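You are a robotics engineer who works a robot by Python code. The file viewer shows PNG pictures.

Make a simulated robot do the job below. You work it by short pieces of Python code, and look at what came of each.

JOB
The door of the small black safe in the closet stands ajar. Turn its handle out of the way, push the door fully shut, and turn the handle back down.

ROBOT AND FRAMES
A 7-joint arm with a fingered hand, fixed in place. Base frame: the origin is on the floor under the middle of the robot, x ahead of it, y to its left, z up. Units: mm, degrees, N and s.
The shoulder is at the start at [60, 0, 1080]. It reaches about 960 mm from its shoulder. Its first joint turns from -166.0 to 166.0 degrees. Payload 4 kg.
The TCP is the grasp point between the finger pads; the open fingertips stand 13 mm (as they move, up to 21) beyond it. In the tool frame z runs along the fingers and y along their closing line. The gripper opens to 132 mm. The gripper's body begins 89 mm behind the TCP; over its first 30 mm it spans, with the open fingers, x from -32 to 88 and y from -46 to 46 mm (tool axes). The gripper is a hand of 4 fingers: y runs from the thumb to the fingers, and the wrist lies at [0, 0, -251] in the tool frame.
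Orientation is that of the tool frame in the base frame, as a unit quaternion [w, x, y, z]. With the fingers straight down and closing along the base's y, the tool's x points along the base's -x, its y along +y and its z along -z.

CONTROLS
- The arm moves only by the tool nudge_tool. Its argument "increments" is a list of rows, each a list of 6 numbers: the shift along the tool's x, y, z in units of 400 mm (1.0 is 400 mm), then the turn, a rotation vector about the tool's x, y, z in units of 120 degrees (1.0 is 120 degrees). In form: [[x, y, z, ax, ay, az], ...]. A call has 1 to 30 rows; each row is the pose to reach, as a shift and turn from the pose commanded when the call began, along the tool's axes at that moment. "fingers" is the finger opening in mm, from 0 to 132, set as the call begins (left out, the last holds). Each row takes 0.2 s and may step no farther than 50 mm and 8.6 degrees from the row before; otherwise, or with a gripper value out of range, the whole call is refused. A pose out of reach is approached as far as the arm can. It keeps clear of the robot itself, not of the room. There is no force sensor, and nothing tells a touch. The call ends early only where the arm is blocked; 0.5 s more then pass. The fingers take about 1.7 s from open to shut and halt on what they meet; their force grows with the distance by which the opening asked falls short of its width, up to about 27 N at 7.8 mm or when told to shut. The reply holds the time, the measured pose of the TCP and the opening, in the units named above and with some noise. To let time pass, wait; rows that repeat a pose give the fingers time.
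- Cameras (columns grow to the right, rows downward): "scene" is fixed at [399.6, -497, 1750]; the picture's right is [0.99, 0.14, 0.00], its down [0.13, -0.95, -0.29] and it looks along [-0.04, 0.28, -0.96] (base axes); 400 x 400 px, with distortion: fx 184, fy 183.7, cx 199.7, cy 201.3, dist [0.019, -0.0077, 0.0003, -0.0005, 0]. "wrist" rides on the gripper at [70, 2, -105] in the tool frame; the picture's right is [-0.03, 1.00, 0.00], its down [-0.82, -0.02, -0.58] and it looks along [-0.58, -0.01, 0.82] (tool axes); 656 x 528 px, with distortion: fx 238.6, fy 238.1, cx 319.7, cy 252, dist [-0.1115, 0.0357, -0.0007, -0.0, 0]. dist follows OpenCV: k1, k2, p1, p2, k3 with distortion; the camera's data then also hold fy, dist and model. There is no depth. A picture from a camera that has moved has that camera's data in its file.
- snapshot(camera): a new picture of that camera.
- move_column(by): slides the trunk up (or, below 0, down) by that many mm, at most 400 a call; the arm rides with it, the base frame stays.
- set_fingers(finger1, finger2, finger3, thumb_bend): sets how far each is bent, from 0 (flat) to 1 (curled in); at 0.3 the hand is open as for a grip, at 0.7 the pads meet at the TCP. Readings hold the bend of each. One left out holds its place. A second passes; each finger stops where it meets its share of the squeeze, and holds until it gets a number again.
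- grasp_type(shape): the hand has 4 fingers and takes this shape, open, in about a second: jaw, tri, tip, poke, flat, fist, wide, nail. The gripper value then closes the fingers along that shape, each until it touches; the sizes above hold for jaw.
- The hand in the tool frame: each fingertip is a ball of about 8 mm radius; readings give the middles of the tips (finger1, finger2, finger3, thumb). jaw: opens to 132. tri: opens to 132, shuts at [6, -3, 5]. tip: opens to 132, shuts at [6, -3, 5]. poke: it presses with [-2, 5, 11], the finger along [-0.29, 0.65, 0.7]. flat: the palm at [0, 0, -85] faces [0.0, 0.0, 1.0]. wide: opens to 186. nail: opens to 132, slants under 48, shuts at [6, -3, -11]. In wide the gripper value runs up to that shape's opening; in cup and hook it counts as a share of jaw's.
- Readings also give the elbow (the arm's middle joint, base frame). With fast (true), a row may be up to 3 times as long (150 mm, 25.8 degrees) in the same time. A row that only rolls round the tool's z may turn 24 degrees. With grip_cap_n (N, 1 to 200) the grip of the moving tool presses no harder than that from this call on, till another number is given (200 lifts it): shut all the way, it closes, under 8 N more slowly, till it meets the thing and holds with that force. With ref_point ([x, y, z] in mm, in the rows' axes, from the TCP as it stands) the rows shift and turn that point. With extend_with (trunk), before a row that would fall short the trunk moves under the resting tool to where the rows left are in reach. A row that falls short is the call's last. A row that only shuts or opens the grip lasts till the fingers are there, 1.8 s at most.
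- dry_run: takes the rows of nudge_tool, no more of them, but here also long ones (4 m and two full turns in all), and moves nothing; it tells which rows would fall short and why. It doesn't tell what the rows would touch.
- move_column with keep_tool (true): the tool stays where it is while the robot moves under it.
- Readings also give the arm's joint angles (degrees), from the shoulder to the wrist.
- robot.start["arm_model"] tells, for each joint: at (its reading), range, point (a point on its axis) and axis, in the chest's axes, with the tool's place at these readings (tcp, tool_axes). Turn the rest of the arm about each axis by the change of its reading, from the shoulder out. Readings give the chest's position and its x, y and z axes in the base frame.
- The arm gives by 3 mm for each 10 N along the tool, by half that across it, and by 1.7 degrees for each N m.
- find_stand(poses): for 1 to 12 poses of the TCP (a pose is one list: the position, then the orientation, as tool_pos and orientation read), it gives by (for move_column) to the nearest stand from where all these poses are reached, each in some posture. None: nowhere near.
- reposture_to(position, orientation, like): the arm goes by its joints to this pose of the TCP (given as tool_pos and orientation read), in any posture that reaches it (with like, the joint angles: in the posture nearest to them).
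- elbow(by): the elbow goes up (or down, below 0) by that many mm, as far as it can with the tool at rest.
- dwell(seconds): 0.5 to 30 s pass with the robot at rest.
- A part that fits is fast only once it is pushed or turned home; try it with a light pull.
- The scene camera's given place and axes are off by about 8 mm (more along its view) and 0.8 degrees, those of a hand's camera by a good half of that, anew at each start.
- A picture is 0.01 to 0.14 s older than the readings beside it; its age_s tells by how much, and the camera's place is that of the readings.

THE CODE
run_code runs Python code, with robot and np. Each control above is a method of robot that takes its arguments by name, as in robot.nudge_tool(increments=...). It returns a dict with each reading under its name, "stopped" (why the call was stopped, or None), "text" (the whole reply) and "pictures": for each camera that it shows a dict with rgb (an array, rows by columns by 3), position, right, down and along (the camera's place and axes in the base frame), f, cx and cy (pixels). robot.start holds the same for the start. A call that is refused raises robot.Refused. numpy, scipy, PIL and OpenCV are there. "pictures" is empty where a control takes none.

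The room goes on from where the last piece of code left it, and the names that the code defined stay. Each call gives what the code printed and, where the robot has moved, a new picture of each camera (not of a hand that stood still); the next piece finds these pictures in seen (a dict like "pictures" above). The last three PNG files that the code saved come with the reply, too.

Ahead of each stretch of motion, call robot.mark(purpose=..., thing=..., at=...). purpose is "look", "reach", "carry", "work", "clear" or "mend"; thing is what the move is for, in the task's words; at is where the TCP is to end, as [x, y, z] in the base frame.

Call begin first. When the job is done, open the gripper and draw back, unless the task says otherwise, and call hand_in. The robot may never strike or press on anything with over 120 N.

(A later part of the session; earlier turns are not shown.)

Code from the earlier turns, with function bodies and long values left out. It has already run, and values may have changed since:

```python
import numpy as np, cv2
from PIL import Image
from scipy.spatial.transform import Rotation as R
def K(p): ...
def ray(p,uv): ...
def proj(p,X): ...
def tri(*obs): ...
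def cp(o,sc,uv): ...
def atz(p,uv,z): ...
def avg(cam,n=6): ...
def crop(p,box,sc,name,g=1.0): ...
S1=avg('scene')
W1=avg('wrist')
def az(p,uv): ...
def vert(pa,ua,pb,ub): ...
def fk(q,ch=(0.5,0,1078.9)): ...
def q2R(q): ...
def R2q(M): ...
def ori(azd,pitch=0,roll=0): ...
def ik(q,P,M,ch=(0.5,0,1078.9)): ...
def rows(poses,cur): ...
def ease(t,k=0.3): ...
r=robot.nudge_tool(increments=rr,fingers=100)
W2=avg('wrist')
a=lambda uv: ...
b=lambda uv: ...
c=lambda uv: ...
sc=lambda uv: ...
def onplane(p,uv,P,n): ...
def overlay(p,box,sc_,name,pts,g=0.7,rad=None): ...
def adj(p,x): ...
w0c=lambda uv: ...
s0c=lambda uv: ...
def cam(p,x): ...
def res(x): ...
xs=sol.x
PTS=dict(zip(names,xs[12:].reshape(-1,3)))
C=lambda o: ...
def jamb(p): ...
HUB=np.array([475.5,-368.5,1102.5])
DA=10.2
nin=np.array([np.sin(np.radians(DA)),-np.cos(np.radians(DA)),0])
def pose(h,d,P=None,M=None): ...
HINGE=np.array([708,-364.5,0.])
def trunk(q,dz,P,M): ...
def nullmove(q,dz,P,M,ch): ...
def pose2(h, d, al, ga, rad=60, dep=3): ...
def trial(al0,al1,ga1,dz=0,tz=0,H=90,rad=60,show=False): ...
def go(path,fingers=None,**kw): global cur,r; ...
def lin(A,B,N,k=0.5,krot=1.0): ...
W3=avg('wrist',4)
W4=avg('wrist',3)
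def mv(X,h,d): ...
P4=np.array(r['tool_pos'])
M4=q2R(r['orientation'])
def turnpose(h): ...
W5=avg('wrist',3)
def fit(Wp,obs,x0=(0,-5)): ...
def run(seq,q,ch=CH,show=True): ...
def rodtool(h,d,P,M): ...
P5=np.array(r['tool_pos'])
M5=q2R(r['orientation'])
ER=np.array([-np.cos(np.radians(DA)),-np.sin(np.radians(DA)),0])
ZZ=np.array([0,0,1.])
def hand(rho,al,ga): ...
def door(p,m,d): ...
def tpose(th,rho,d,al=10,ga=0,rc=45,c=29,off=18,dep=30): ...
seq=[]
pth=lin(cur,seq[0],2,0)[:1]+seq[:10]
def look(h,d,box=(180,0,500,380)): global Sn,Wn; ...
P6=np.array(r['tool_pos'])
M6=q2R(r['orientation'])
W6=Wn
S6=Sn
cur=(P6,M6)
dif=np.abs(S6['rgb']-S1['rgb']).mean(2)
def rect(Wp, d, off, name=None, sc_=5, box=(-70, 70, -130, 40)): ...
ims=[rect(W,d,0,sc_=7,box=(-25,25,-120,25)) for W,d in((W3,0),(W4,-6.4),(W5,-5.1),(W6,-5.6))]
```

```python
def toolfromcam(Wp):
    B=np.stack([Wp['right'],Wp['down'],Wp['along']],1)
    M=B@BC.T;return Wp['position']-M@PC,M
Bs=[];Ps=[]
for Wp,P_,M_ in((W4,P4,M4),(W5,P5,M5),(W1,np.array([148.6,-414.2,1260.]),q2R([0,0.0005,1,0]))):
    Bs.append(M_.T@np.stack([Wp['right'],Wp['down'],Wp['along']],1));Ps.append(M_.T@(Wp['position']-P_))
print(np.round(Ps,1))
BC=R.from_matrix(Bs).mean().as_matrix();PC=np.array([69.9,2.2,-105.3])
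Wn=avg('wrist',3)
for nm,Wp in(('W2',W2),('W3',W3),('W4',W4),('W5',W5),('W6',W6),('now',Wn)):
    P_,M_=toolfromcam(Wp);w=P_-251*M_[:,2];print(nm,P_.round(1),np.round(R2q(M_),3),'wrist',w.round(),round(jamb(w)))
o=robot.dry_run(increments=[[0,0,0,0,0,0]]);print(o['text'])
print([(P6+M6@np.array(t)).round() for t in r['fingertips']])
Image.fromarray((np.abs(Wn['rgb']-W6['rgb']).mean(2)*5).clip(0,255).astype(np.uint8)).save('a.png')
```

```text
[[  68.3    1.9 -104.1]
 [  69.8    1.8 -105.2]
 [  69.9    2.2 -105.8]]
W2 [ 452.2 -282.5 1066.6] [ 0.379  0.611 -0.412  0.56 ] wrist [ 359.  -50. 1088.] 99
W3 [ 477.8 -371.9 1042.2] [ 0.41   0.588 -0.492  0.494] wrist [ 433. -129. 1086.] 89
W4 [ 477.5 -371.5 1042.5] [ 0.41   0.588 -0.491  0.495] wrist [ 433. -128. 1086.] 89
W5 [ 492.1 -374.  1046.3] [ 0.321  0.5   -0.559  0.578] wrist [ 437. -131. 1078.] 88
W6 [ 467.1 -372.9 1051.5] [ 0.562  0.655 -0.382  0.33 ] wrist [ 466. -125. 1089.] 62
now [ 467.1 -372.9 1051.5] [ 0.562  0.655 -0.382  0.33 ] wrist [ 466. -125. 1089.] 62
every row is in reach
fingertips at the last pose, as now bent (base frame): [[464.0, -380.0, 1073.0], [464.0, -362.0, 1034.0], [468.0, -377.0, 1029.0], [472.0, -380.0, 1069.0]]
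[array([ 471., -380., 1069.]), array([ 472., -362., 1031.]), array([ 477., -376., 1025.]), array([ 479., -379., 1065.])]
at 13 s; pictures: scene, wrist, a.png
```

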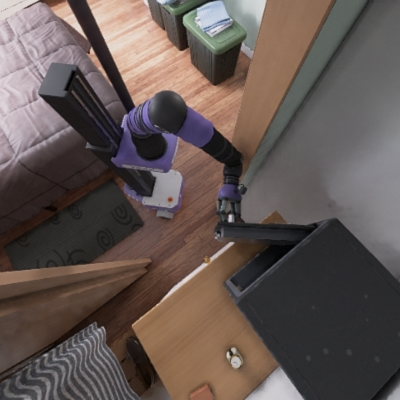

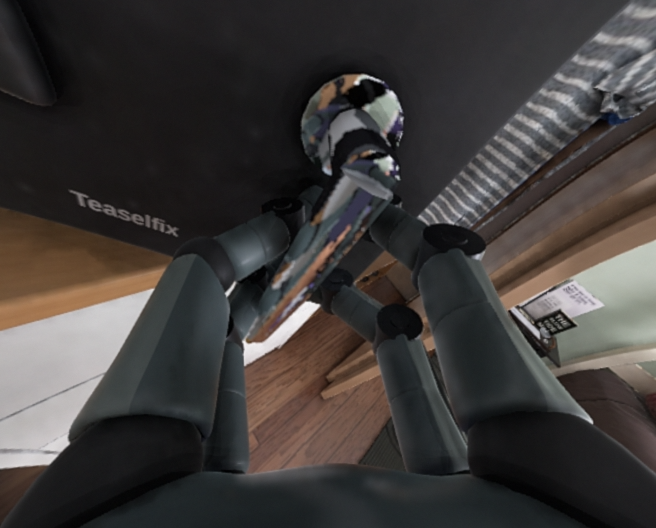

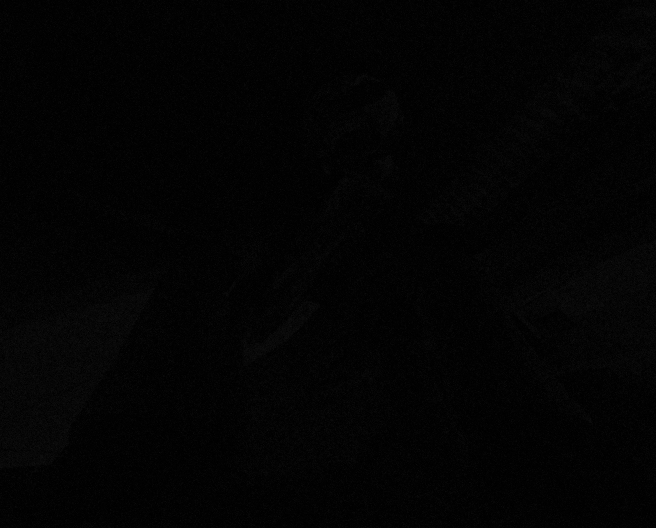

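```python
KEY='fingertips at the last pose, as now bent (base frame)'
def commanded():
    f=lambda row:np.array(robot.dry_run(increments=[row])[KEY],float)
    f0=f([0]*6);ax=[]
    for i in range(3):
        e=[0.]*6;e[i]=1.0;a_=f(e);e[i]=-1.0;ax.append((a_-f(e)).mean(0)/800)
    U,_,V=np.linalg.svd(np.array(ax).T);M=U@V
    return (f0-np.array(r['fingertips'])@M.T).mean(0),M
cur=commanded()
print(cur[0].round(1),'measured-commanded (tool)',(cur[1].T@(P6-cur[0])).round(1),np.degrees(R.from_matrix(cur[1].T@M6).as_rotvec()).round(1))
def cpose(h,d,lead=0,shift=0,al=10,ga=0,rad=74,dep=29):
    # lever at h (clockwise), hand rolled a further 'lead' about the grip and shifted 'shift' mm in the turning direction
    M_=R.from_rotvec(nin*np.radians(lead)).as_matrix()@ori(DA-90+ga,al)
    P_=HUB+[0,0,-rad]-shift*ER+dep*M_[:,2]
    return pose(h,d,P_,M_)
for a_ in [(0,-2,0,0),(0,0,4,15),(0,0,4,33),(30,0,4,15),(60,0,4,15),(90,0,4,15)]:
    p,m=cpose(*a_);w=p-251*m[:,2];print(a_,p.round(),w.round(),round(jamb(w)))
```

```text
[ 459.6 -373.  1056.2] measured-commanded (tool) [ 0.4 -8.6  0.1] [-0.3 -0.1  1.6]
(0, -2, 0, 0) [ 480. -389. 1023.] [ 444. -144. 1067.] 91
(0, 0, 4, 15) [ 496. -394. 1023.] [ 449. -151. 1067.] 93
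(0, 0, 4, 33) [ 513. -391. 1023.] [ 467. -148. 1067.] 78
(30, 0, 4, 15) [ 533. -387. 1042.] [ 465. -148. 1078.] 79
(60, 0, 4, 15) [ 555. -383. 1076.] [ 473. -147. 1095.] 72
(90, 0, 4, 15) [ 558. -383. 1118.] [ 472. -147. 1115.] 73
at 13 s; pictures: scene, wrist
```

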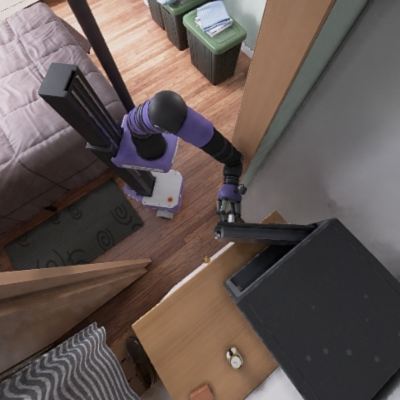

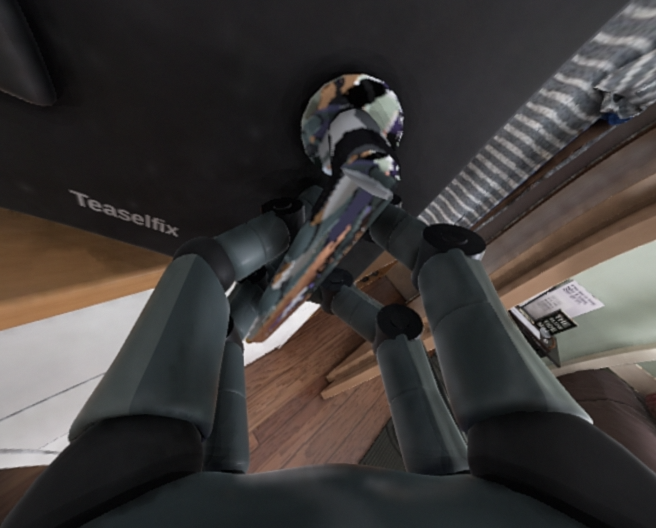

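```python
A_=cpose(0,-1.5,2,4)
robot.mark(purpose='mend',thing='handle of the safe',at=A_[0].round().tolist())
go(lin(cur,A_,7,0.4),fingers=14)
print(r['chest position'],r['chest axes'],r['bend'])
look(0,-1.5)
```

```text
stopped None pos [ 482.1 -390.9 1023.9] err(tool) [0.6 1.9 0.5] rot err [ 0.1 -0.   0.1] w 14.8 [[18.1, 15.4, 4.6], [-18.2, 14.9, 5.0], [-17.9, -14.8, 5.3], [18.0, -15.2, 5.0]] [49.2, 41.5, 34.8, 121.1, -121.8, 87.1, -118.7]
[-0.8, 0.8, 1078.6] [[1.0, 0.001, -0.0001], [-0.001, 1.0, 0.0], [0.0001, 0.0, 1.0]] [0.66, 0.66, 0.66, 0.65]
at 15 s; pictures: scene, wrist, a.png, b.png
```

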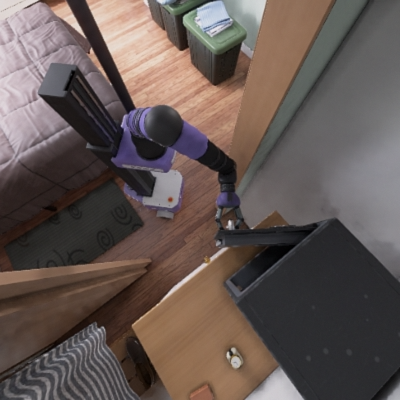

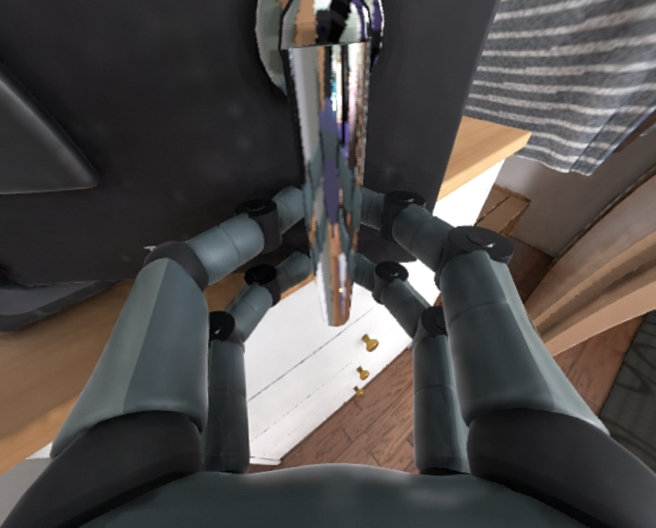

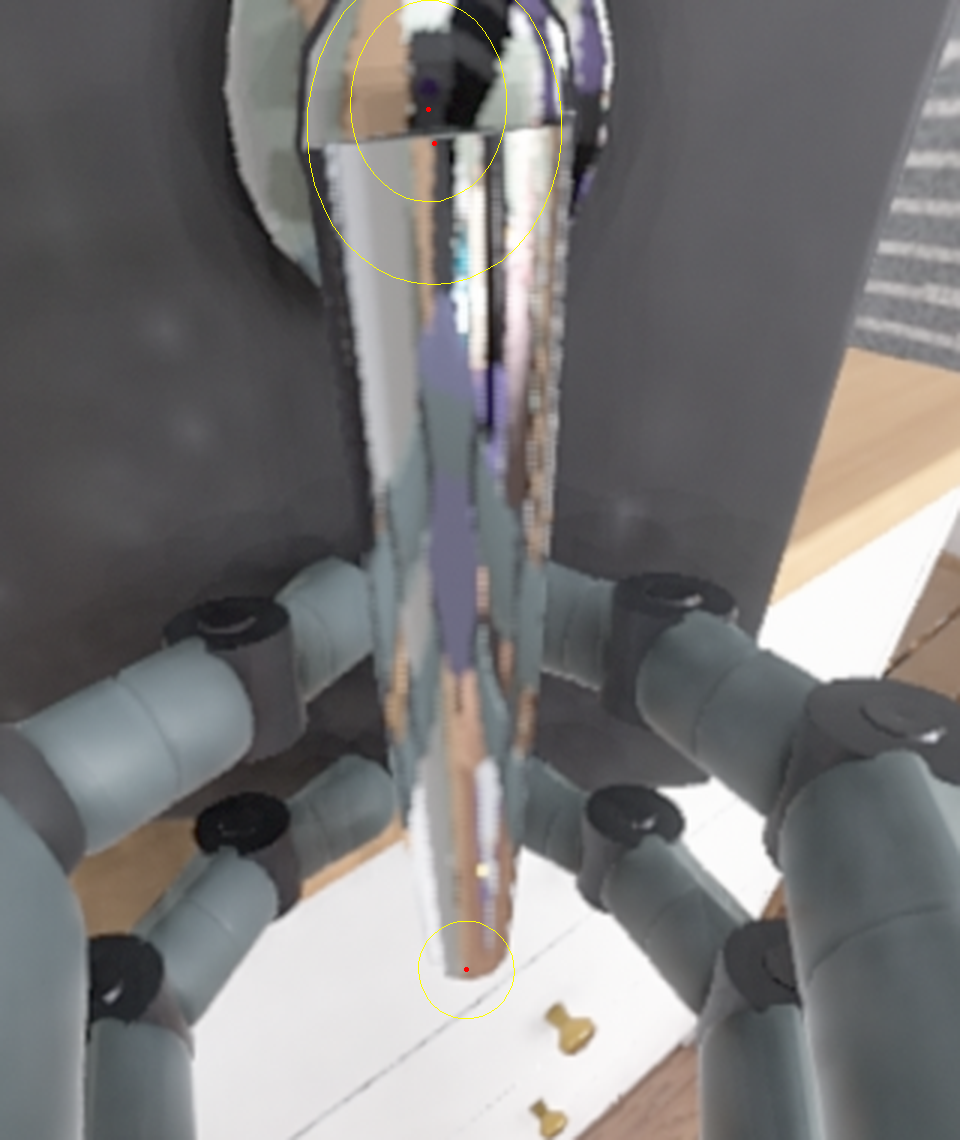

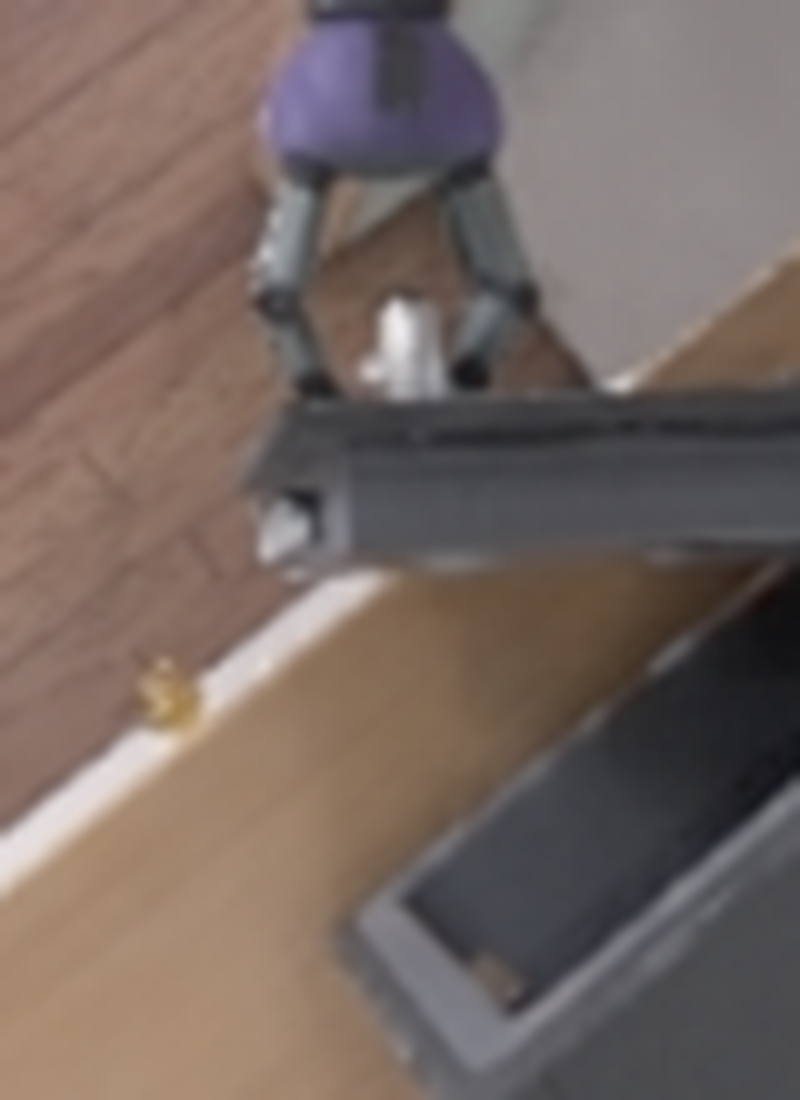

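```python
pth=[cpose(0,-1.2,3,10),cpose(1,-1,3,16),cpose(4,-.8,3,17),cpose(7,-.6,3,17),cpose(9.5,-.5,3,17),cpose(11,-.5,3,17)]
robot.mark(purpose='work',thing='handle of the safe',at=pth[-1][0].round().tolist())
go(pth)
print(r['chest position'],r['chest axes'],r['bend'])
look(11,-0.5)
Image.fromarray(rect(Wn,-0.5,0,sc_=6,box=(-60,40,-120,25))).save('c.png')
```

```text
stopped None pos [ 501.7 -393.2 1028.7] err(tool) [ 3.4 10.2  1.6] rot err [-0.   0.3 -1. ] w 14.7 [[18.1, 15.4, 4.6], [-17.8, 24.8, 6.8], [-17.9, -14.8, 5.3], [18.9, -15.2, 6.5]] [50.0, 42.7, 36.5, 119.2, -125.0, 86.6, -110.0]
[-1.9, 0.5, 1080.6] [[1.0, -0.0019, 0.0011], [0.0019, 1.0, -0.0001], [-0.0011, 0.0001, 1.0]] [0.66, 0.59, 0.66, 0.66]
at 17 s; pictures: scene, wrist, a.png, b.png, c.png
```

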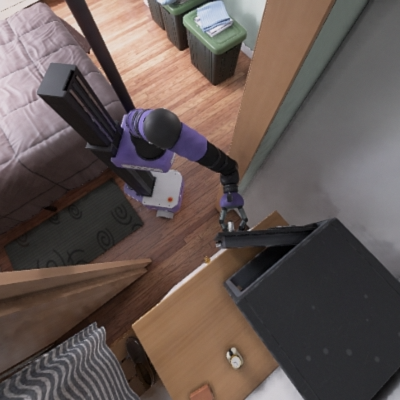

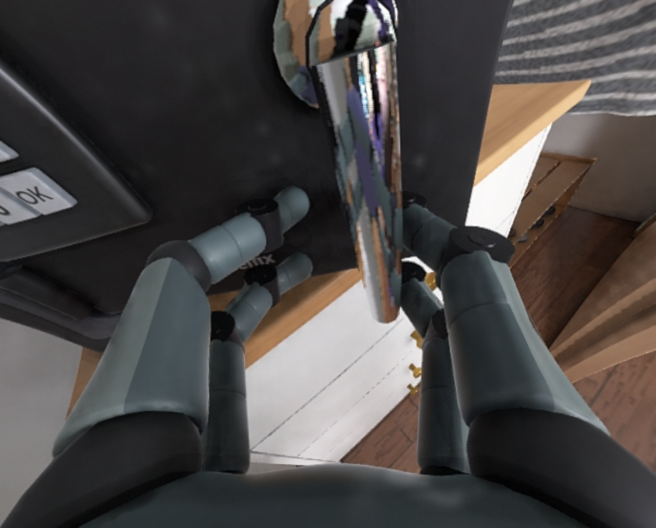

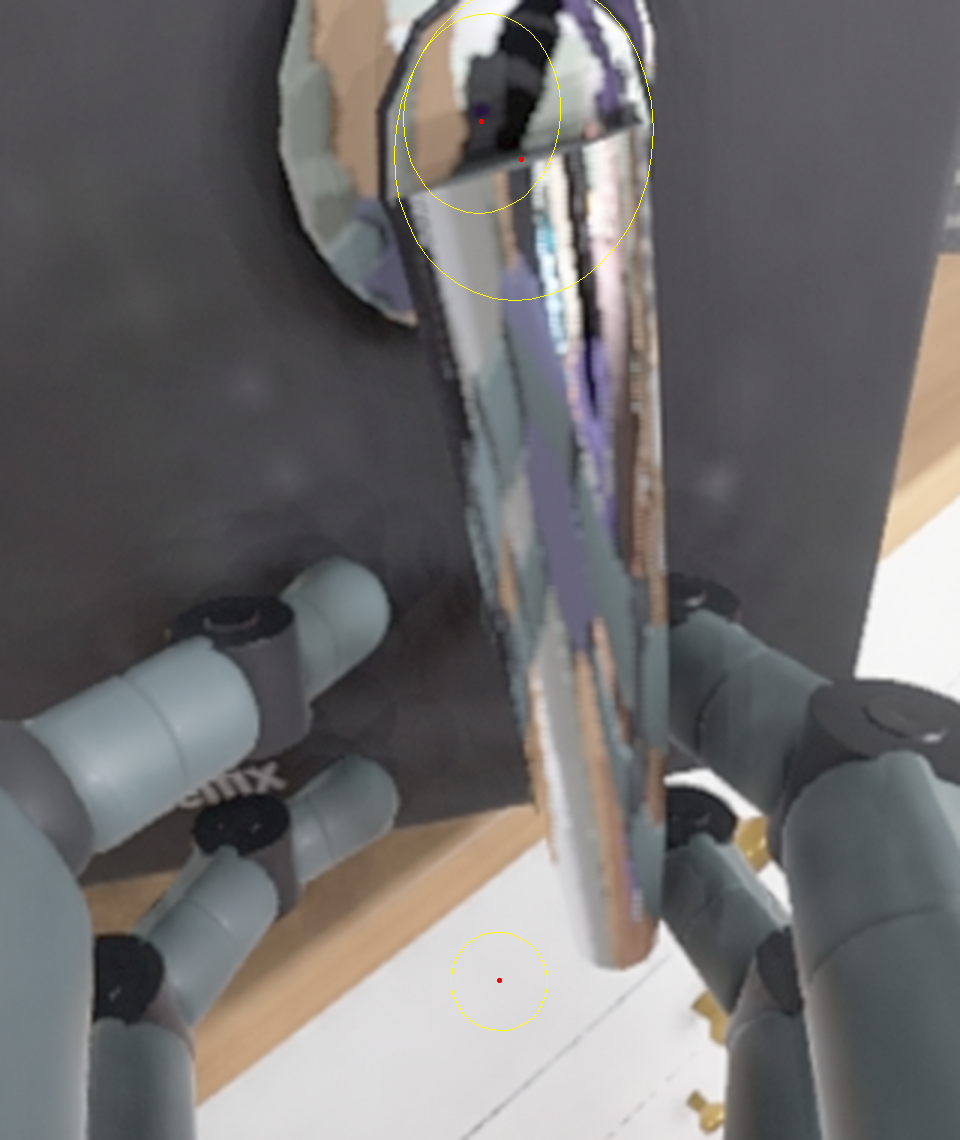

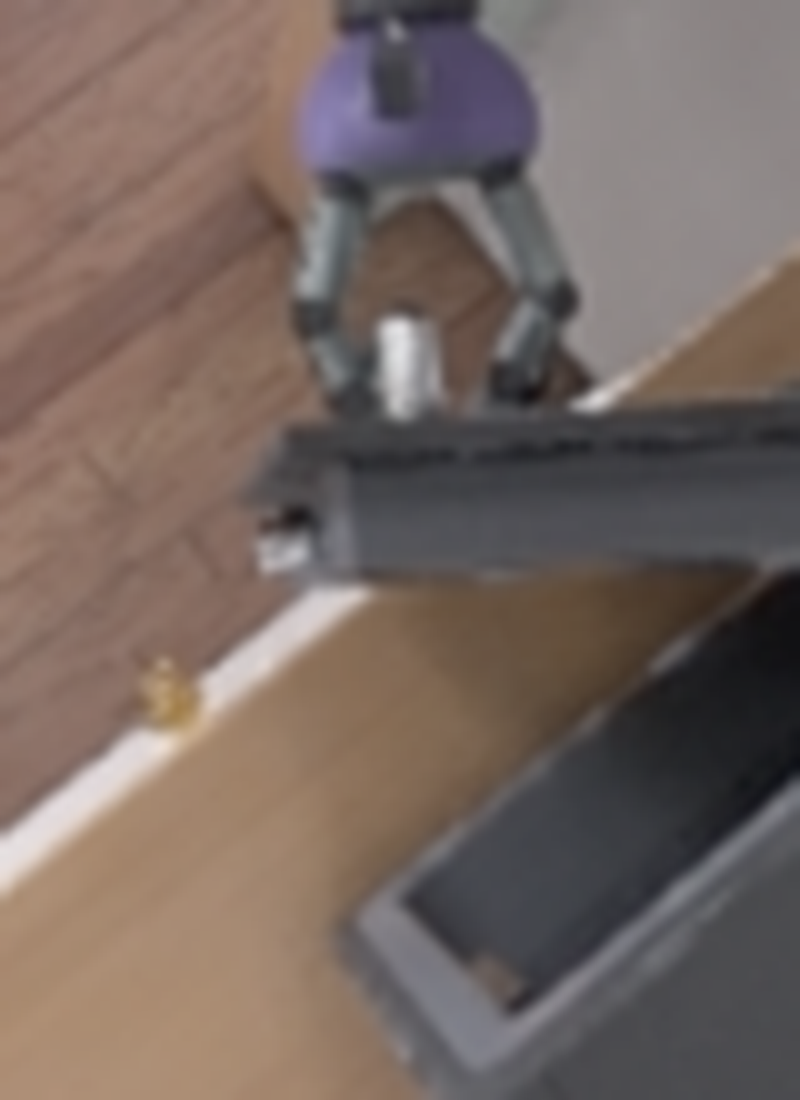

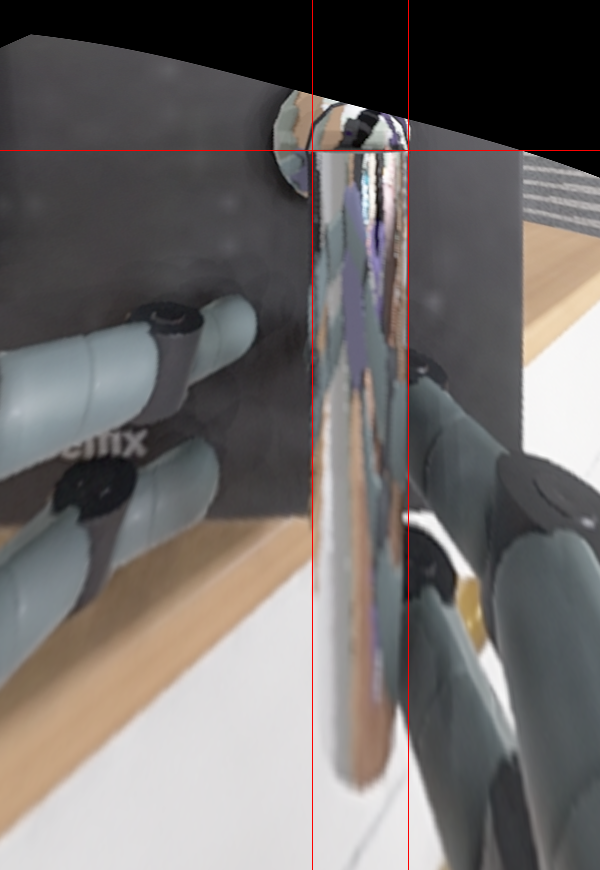

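```python
W7=Wn;S7=Sn
pth=[cpose(13,-.5,3,17),cpose(15.5,-.5,3,17),cpose(17,-.5,3,17)]
robot.mark(purpose='work',thing='handle of the safe',at=pth[-1][0].round().tolist())
go(pth)
print(r['clock'],r['chest position'],r['chest axes'],r['bend'])
look(17,-0.5)
Image.fromarray(rect(Wn,-0.5,0,sc_=6,box=(-60,40,-120,25))).save('c.png')
print(rodtool(0,-0.5,np.array(r['tool_pos']),q2R(r['orientation'])))
```

```text
stopped None pos [ 510.2 -391.4 1029.9] err(tool) [1.6 9.7 1.6] rot err [-0.2  0.2 -0.5] w 13.1 [[18.1, 15.4, 4.6], [-17.7, 14.7, 4.4], [-17.9, -14.8, 5.3], [18.2, -13.8, 5.2]] [50.2, 43.1, 37.1, 118.7, -125.8, 86.6, -104.2]
18.0 [0.3, 0.1, 1079.0] [[1.0, -0.0003, 0.0012], [0.0003, 1.0, 0.0003], [-0.0012, -0.0003, 1.0]] [0.66, 0.66, 0.66, 0.66]
(array([ 72.11433158,   4.22352015, -43.35668869]), array([-27.29882532,  39.82183303, -26.07130888]), [array([ 18. ,  23.6, -33.9]), array([-18. ,  36.5, -27.7])])
at 18 s; pictures: scene, wrist, a.png, b.png, c.png
```

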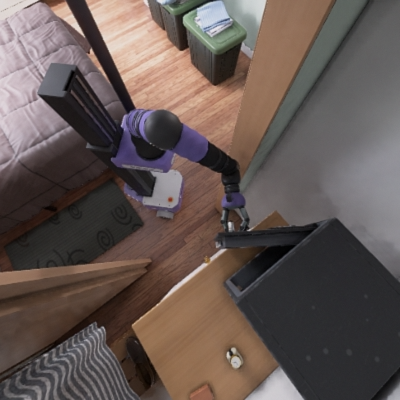

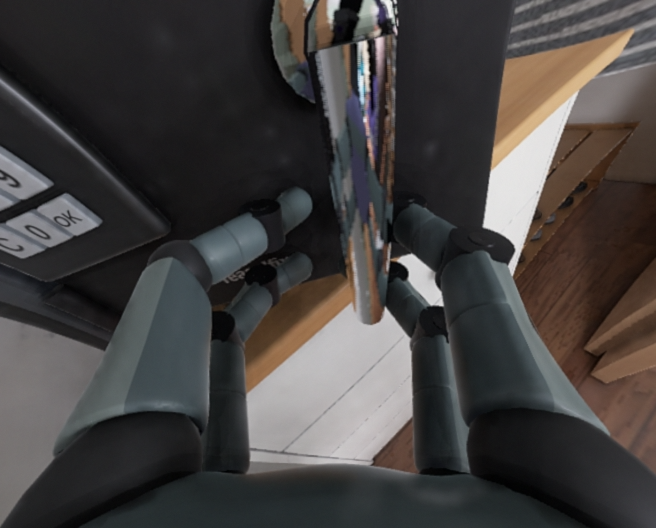

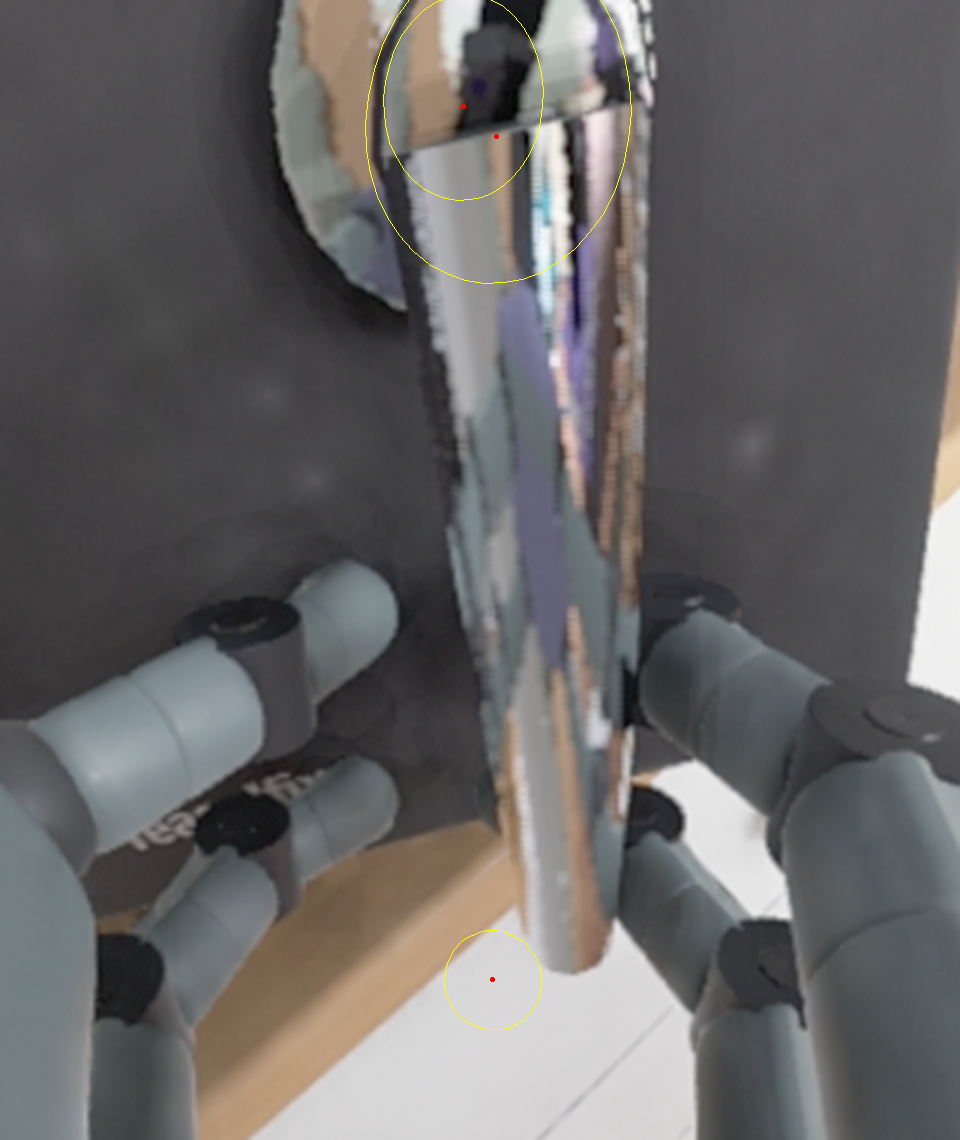

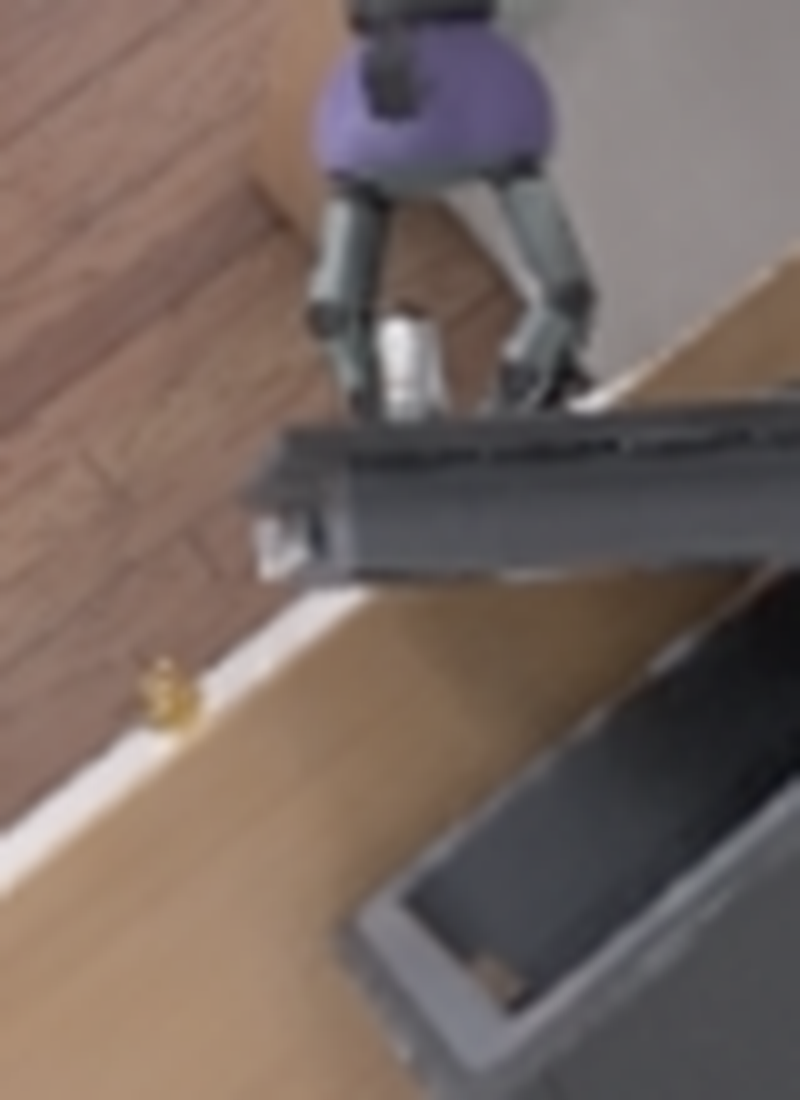

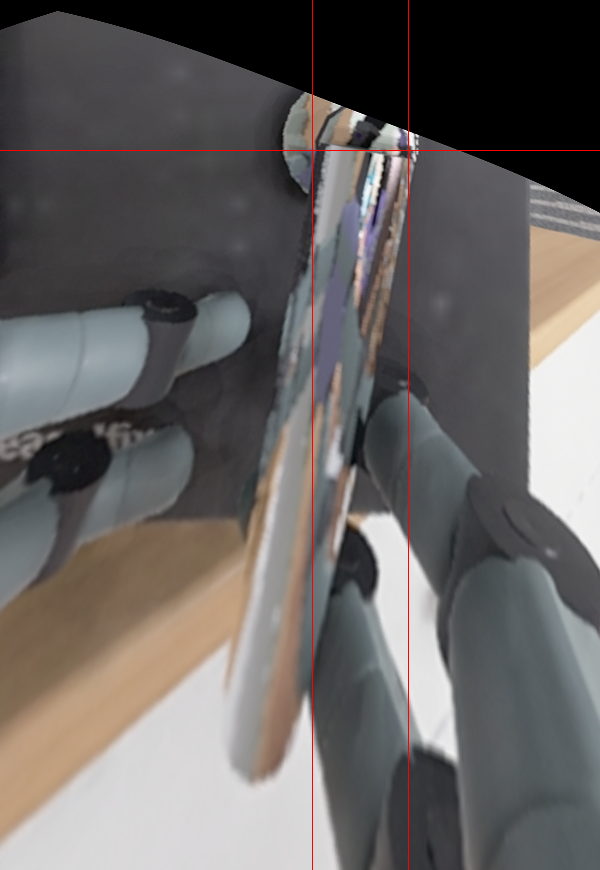

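```python
def tp(h):
    t=np.clip((h-17)/43,0,1);return cpose(h,-0.5+0.5*t,3,17,rad=74-12*t,dep=29-t)
pth=[tp(h) for h in (21,27,33,39,45,51,55,57)]
for p,m in pth[::2]+[tp(75),tp(95)]:print(p.round(),round(jamb(p-251*m[:,2])))
robot.mark(purpose='work',thing='handle of the safe',at=pth[-1][0].round().tolist())
go(pth)
print(r['clock'],r['chest position'],r['chest axes'],r['bend'])
look(50,0)
Image.fromarray(rect(Wn,0,0,sc_=5,box=(-130,50,-120,40))).save('c.png')
```

```text
[ 524. -387. 1036.] 78
[ 535. -386. 1049.] 76
[ 542. -384. 1064.] 76
[ 545. -384. 1077.] 78
[ 548. -383. 1102.] 80
[ 544. -384. 1126.] 84
stopped None pos [ 541.6 -386.  1071.4] err(tool) [-0.4  9.6  1.5] rot err [-0.2  0.2 -0.8] w 15.2 [[18.1, 15.4, 4.6], [-17.9, 16.7, 5.2], [-17.9, -14.8, 5.3], [18.5, -14.9, 5.1]] [56.1, 43.5, 46.0, 117.7, -133.5, 88.8, -70.8]
20.1 [-0.1, -2.1, 1079.5] [[1.0, -0.0003, -0.0007], [0.0003, 1.0, 0.0008], [0.0007, -0.0008, 1.0]] [0.66, 0.65, 0.66, 0.65]
at 20 s; pictures: scene, wrist, a.png, b.png, c.png
```

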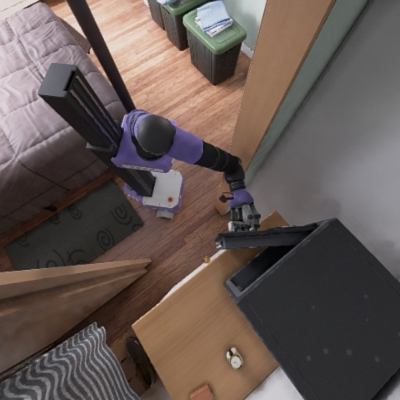

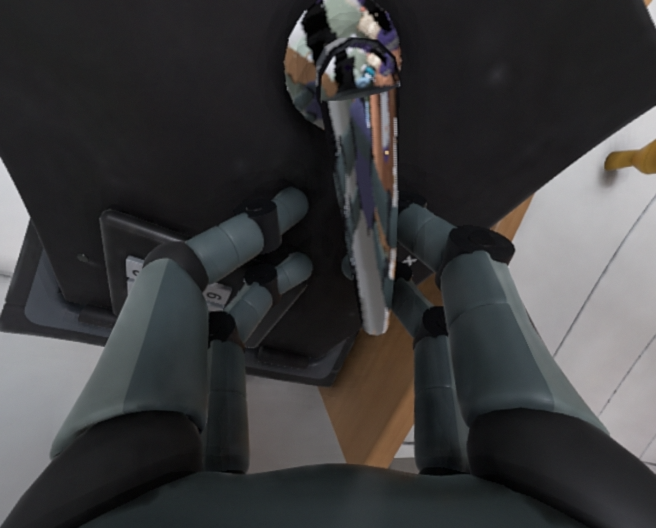

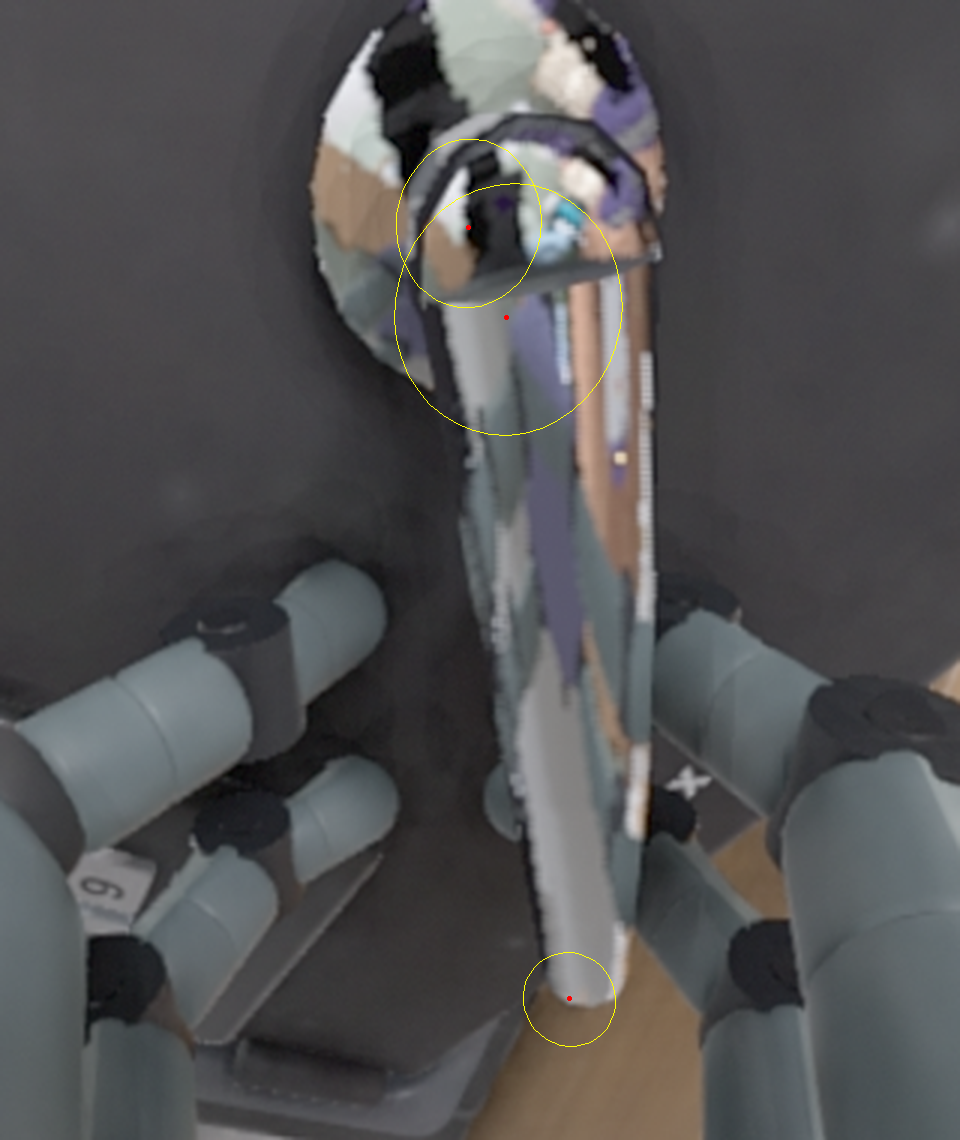

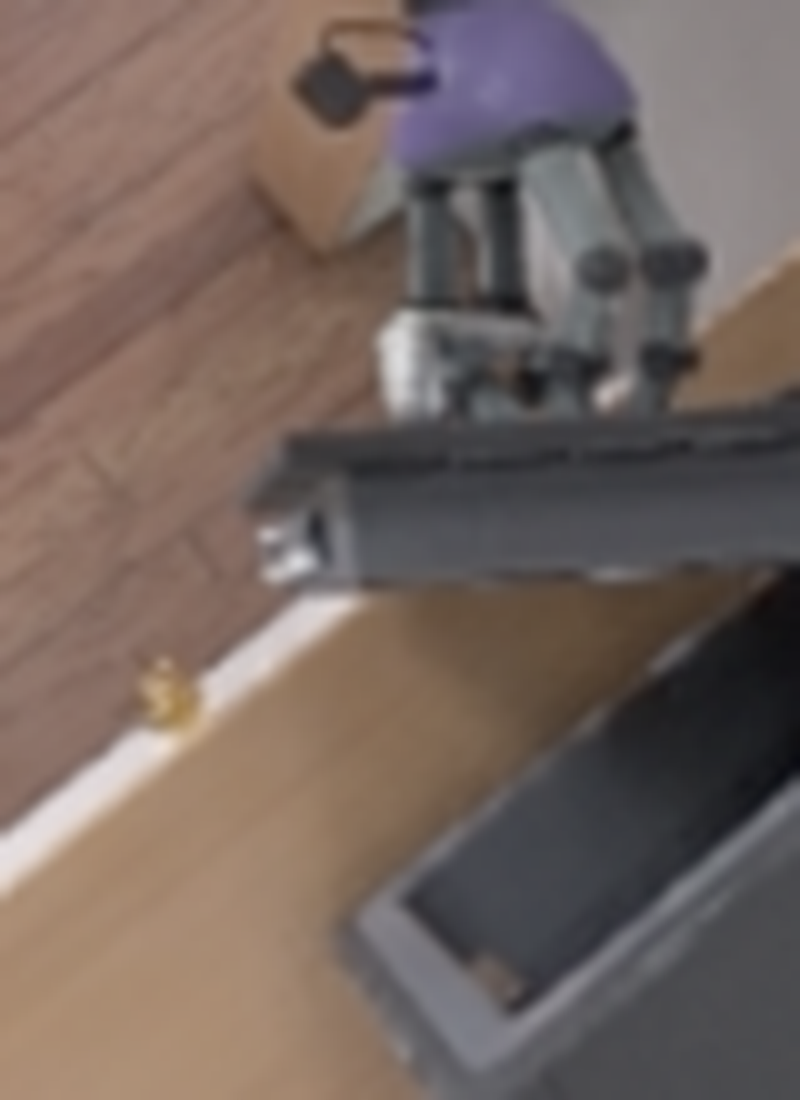

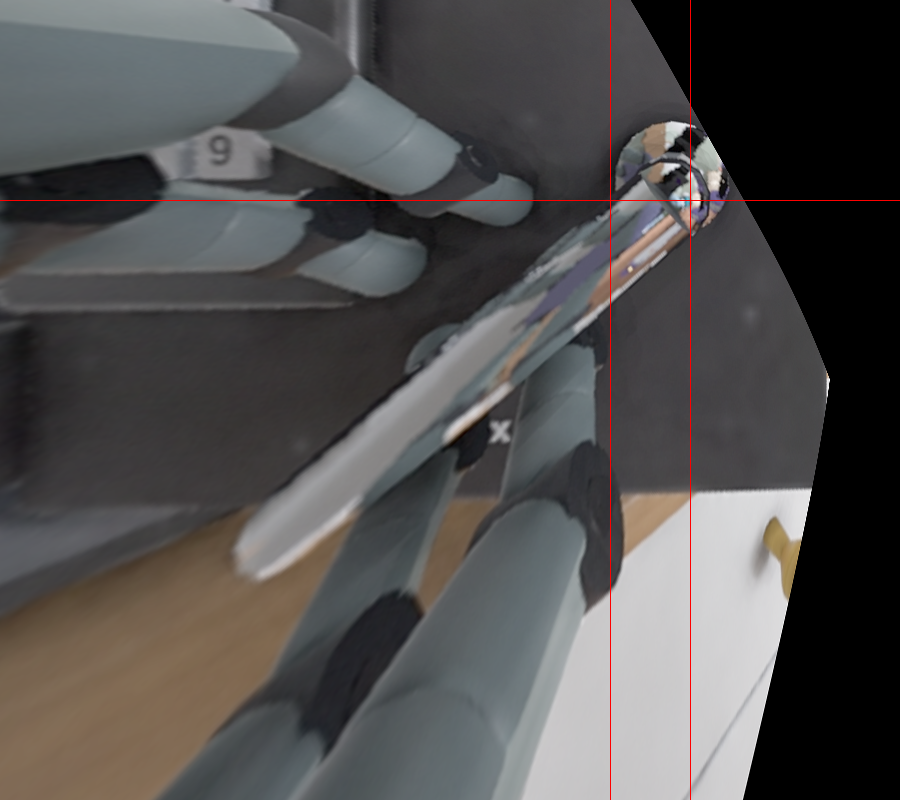

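```python
robot.mark(purpose='work',thing='handle of the safe',at=tp(96)[0].round().tolist())
go([tp(h) for h in (61,67,73,78)]);hc=78
def loaded():
    e=cur[1].T@(np.array(r['tool_pos'])-cur[0]);return r['fingertips'][1][1]>20 or r['fingertips'][0][1]>19 or e[1]>13
if not loaded():
    go([tp(h) for h in (82,88,93,96)]);hc=96
print(hc,r['clock'],r['bend'])
look(hc-8,0)
Image.fromarray(rect(Wn,0,0,sc_=5,box=(-130,50,-120,60))).save('c.png')
```

```text
stopped None pos [ 548.2 -385.4 1099.3] err(tool) [-0.2  6.2  2. ] rot err [ 0.7  0.3 -0.5] w 12.4 [[18.1, 15.4, 4.6], [-18.2, 15.9, 5.0], [-17.9, -14.8, 5.3], [18.8, -15.6, 6.5]] [58.7, 44.0, 49.8, 117.5, -137.6, 92.2, -52.4]
stopped None pos [ 545.  -385.4 1121.9] err(tool) [0.3 4.8 1.3] rot err [ 0.4 -0.  -1.1] w 15.3 [[18.1, 15.4, 4.6], [-18.2, 18.0, 6.3], [-17.9, -14.8, 5.3], [18.9, -17.3, 5.4]] [61.8, 44.3, 53.8, 118.2, -140.4, 94.8, -37.5]
96 23.1 [0.66, 0.64, 0.66, 0.65]
at 23 s; pictures: scene, wrist, a.png, b.png, c.png
```

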